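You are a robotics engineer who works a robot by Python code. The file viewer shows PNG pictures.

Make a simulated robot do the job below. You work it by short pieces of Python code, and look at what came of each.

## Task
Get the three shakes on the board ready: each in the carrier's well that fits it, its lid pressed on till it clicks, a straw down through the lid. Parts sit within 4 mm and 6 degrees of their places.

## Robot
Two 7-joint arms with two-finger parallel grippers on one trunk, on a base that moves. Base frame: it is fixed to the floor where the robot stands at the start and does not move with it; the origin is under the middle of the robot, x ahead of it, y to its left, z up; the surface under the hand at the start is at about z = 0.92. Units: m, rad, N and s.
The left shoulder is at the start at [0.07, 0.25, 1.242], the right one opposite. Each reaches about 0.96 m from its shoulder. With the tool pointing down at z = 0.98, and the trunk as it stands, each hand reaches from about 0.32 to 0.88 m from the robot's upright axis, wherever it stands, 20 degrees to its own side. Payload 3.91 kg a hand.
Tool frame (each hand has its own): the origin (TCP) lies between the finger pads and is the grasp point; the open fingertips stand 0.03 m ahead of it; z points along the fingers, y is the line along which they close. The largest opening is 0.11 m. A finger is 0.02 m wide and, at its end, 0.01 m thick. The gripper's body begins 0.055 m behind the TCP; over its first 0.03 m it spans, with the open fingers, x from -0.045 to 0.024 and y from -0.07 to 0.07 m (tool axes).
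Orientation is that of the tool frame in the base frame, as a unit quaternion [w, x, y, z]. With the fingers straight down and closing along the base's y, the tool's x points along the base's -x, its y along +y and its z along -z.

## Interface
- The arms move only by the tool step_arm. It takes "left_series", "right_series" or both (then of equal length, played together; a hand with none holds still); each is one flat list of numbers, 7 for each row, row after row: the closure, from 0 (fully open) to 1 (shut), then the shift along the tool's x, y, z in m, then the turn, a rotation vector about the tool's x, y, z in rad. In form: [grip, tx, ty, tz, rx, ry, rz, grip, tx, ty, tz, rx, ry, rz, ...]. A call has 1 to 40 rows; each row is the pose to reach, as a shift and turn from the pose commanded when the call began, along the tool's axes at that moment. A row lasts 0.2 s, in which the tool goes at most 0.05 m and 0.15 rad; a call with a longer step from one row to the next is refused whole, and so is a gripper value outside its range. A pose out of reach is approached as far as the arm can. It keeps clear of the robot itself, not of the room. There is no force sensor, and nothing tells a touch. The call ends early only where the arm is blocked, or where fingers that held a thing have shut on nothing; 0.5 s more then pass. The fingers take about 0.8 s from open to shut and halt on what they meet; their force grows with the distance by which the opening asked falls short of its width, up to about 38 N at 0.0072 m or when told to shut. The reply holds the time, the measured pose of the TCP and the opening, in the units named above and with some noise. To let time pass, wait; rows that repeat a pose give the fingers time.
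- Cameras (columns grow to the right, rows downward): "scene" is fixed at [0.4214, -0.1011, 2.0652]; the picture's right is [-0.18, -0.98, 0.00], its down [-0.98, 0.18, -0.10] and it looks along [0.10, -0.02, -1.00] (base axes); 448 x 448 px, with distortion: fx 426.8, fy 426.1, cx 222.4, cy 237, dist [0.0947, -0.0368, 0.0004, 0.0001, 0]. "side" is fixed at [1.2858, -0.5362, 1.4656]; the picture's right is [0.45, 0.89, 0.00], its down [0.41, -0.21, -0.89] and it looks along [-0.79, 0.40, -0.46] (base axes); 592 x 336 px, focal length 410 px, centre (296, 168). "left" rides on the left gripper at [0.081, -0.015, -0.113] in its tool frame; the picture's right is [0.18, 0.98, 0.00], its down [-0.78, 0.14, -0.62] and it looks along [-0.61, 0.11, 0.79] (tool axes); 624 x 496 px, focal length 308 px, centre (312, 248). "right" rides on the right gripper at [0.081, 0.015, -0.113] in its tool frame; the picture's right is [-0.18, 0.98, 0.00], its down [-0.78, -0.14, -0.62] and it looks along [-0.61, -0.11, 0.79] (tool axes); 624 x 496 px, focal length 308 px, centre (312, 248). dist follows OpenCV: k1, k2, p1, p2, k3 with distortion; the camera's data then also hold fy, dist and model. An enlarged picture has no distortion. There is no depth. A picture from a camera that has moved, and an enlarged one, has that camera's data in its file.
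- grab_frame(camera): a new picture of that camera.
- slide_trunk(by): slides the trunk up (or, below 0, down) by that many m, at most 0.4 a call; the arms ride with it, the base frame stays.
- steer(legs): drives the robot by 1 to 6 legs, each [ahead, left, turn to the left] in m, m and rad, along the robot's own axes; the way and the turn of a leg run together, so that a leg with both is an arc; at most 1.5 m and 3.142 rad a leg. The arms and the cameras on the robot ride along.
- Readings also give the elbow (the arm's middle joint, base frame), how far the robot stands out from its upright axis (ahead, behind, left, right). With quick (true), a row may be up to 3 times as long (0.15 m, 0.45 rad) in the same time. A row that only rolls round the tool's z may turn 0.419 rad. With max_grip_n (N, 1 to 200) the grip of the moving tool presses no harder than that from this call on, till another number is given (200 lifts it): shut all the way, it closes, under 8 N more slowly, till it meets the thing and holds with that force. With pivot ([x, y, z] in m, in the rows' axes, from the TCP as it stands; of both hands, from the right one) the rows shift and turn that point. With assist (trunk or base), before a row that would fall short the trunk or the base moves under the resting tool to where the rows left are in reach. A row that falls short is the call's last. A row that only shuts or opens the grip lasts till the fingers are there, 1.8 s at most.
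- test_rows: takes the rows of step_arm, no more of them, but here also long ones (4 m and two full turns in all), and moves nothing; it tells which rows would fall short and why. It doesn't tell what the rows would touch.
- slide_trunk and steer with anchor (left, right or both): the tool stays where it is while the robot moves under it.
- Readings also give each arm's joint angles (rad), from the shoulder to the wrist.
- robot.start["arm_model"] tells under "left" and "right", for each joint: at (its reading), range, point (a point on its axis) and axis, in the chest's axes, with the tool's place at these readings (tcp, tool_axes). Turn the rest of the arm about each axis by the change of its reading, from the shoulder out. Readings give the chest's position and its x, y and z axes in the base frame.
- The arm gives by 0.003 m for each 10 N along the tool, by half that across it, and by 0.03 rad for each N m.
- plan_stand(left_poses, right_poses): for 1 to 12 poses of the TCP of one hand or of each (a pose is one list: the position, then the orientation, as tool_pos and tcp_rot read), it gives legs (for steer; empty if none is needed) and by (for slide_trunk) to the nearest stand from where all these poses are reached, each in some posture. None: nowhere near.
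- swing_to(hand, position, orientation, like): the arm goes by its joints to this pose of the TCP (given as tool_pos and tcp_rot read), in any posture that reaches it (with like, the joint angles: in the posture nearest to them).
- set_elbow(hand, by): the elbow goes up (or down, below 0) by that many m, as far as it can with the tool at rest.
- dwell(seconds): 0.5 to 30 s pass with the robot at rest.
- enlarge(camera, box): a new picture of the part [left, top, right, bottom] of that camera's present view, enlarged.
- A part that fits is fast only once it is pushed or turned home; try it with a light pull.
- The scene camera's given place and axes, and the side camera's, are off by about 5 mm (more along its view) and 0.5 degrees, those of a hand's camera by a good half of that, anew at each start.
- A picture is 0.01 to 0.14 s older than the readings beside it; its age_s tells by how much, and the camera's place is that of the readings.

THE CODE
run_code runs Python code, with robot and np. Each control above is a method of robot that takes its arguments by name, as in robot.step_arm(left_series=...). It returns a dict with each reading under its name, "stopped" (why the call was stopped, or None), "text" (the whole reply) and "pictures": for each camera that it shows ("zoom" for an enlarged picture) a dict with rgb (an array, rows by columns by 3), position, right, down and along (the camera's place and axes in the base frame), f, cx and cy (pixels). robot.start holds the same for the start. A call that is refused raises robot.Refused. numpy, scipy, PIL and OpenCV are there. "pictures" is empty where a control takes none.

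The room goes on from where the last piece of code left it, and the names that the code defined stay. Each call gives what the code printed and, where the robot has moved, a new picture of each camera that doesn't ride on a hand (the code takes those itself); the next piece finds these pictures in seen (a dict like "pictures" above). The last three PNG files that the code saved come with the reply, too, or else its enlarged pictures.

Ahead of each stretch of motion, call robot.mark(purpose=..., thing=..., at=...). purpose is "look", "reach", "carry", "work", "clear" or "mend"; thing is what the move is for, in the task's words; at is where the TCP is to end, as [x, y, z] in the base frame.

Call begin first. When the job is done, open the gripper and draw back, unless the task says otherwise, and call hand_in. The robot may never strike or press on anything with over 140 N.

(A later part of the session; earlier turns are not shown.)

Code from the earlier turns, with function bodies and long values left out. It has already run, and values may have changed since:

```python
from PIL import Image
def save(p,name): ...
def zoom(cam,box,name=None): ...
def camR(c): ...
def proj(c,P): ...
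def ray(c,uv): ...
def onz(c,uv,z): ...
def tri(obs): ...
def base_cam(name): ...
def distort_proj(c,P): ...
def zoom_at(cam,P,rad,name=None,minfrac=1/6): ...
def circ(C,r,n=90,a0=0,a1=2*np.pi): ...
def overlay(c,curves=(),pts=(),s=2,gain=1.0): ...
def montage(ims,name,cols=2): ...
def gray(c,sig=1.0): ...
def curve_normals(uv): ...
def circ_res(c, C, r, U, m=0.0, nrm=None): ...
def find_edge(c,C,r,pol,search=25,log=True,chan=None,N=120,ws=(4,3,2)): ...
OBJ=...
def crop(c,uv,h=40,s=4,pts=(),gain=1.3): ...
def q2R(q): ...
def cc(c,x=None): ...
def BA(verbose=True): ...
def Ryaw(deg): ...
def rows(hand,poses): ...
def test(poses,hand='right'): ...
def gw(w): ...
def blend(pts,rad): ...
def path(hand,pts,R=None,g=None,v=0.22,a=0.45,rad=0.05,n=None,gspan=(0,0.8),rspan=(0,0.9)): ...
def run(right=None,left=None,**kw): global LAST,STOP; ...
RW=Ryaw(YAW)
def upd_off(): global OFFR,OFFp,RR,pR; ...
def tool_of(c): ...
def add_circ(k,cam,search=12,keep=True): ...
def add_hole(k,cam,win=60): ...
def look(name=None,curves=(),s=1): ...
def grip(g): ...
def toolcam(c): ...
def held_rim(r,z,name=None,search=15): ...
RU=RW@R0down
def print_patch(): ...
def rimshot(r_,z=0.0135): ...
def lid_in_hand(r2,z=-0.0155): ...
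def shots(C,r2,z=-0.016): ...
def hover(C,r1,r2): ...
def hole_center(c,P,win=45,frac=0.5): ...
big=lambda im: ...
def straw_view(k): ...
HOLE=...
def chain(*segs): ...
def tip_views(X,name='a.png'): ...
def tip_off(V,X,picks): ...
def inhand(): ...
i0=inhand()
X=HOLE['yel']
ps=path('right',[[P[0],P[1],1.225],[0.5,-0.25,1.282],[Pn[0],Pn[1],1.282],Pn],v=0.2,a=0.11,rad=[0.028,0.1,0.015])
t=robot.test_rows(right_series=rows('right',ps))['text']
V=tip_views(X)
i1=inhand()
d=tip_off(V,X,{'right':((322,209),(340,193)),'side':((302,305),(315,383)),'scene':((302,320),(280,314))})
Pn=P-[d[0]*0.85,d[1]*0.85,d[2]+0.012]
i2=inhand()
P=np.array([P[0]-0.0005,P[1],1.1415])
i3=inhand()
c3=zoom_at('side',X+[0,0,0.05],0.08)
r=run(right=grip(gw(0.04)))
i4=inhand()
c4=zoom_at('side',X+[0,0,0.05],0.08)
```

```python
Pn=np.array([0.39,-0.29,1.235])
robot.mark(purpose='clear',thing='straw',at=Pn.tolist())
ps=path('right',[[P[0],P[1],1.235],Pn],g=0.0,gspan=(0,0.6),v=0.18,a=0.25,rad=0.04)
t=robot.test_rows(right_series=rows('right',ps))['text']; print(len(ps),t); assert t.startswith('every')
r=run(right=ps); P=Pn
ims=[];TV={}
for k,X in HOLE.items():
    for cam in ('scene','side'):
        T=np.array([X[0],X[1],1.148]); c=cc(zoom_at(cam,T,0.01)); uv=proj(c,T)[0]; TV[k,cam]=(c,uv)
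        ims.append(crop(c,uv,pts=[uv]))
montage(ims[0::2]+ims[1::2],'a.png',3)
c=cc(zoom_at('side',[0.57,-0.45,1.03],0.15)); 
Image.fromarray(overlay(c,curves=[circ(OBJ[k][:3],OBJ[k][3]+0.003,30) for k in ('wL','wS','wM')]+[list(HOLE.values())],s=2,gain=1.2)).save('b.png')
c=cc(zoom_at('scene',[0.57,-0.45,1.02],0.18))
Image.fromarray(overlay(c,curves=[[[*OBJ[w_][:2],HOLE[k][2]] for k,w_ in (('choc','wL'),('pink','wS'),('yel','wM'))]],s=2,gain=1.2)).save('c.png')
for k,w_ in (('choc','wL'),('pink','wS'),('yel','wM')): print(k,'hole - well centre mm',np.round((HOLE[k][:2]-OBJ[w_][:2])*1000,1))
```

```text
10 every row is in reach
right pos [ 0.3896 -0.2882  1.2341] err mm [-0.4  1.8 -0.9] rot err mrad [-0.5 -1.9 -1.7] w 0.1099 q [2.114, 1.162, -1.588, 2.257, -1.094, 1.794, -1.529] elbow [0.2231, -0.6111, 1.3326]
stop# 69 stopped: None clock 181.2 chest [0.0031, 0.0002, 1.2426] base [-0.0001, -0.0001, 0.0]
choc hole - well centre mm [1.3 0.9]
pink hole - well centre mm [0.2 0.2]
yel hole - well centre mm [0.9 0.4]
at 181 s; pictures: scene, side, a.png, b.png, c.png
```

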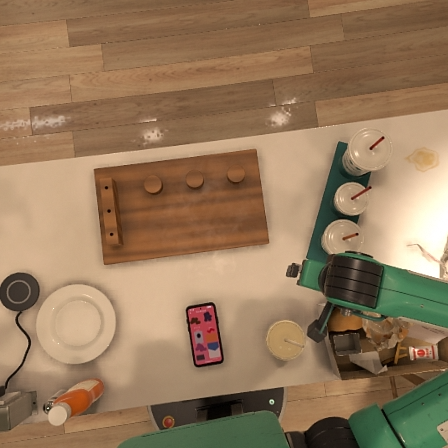

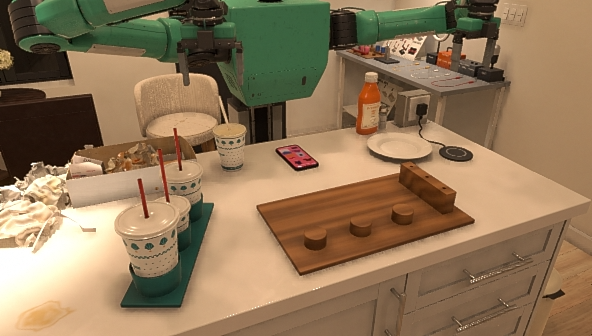

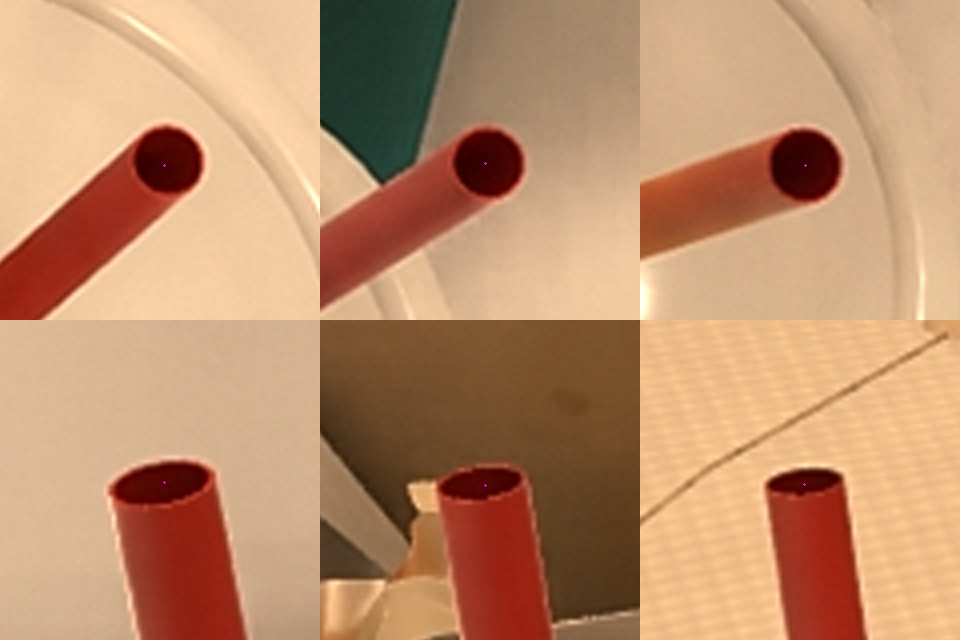

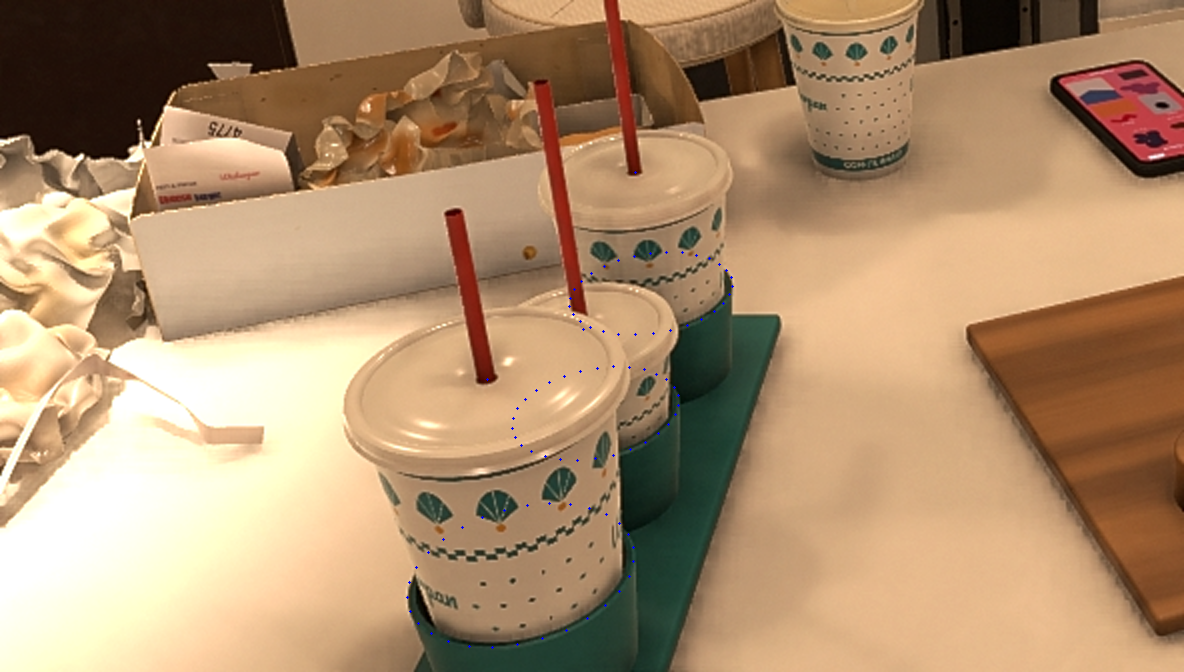

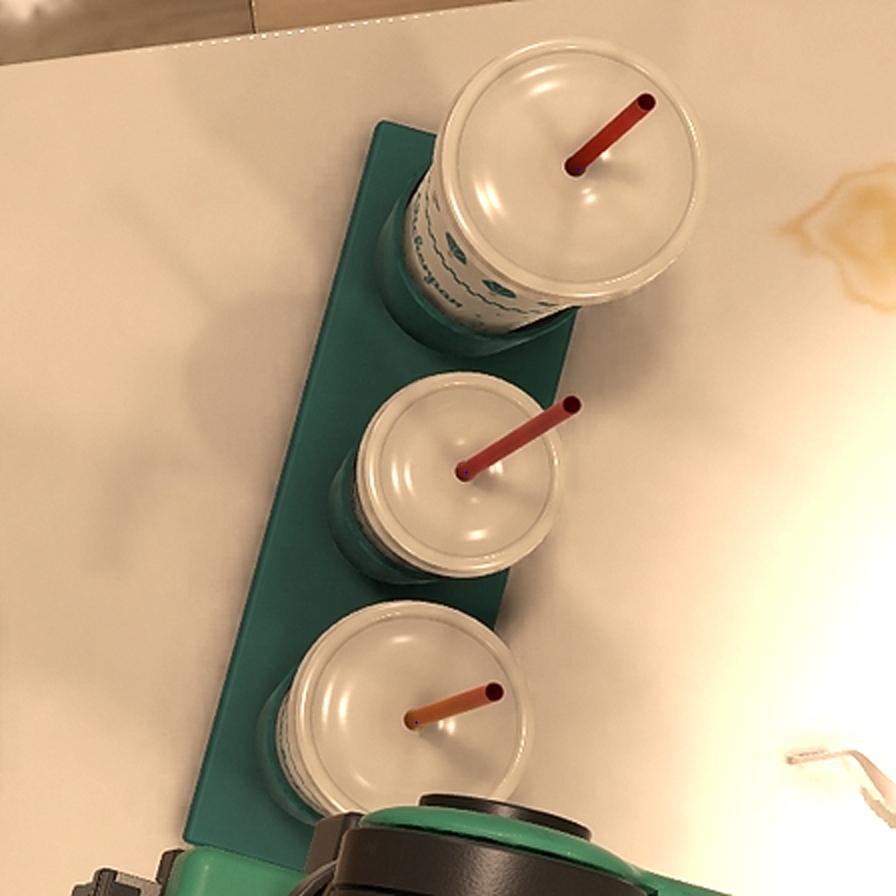

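Request:
hand_in()

```text
Handed in.
```

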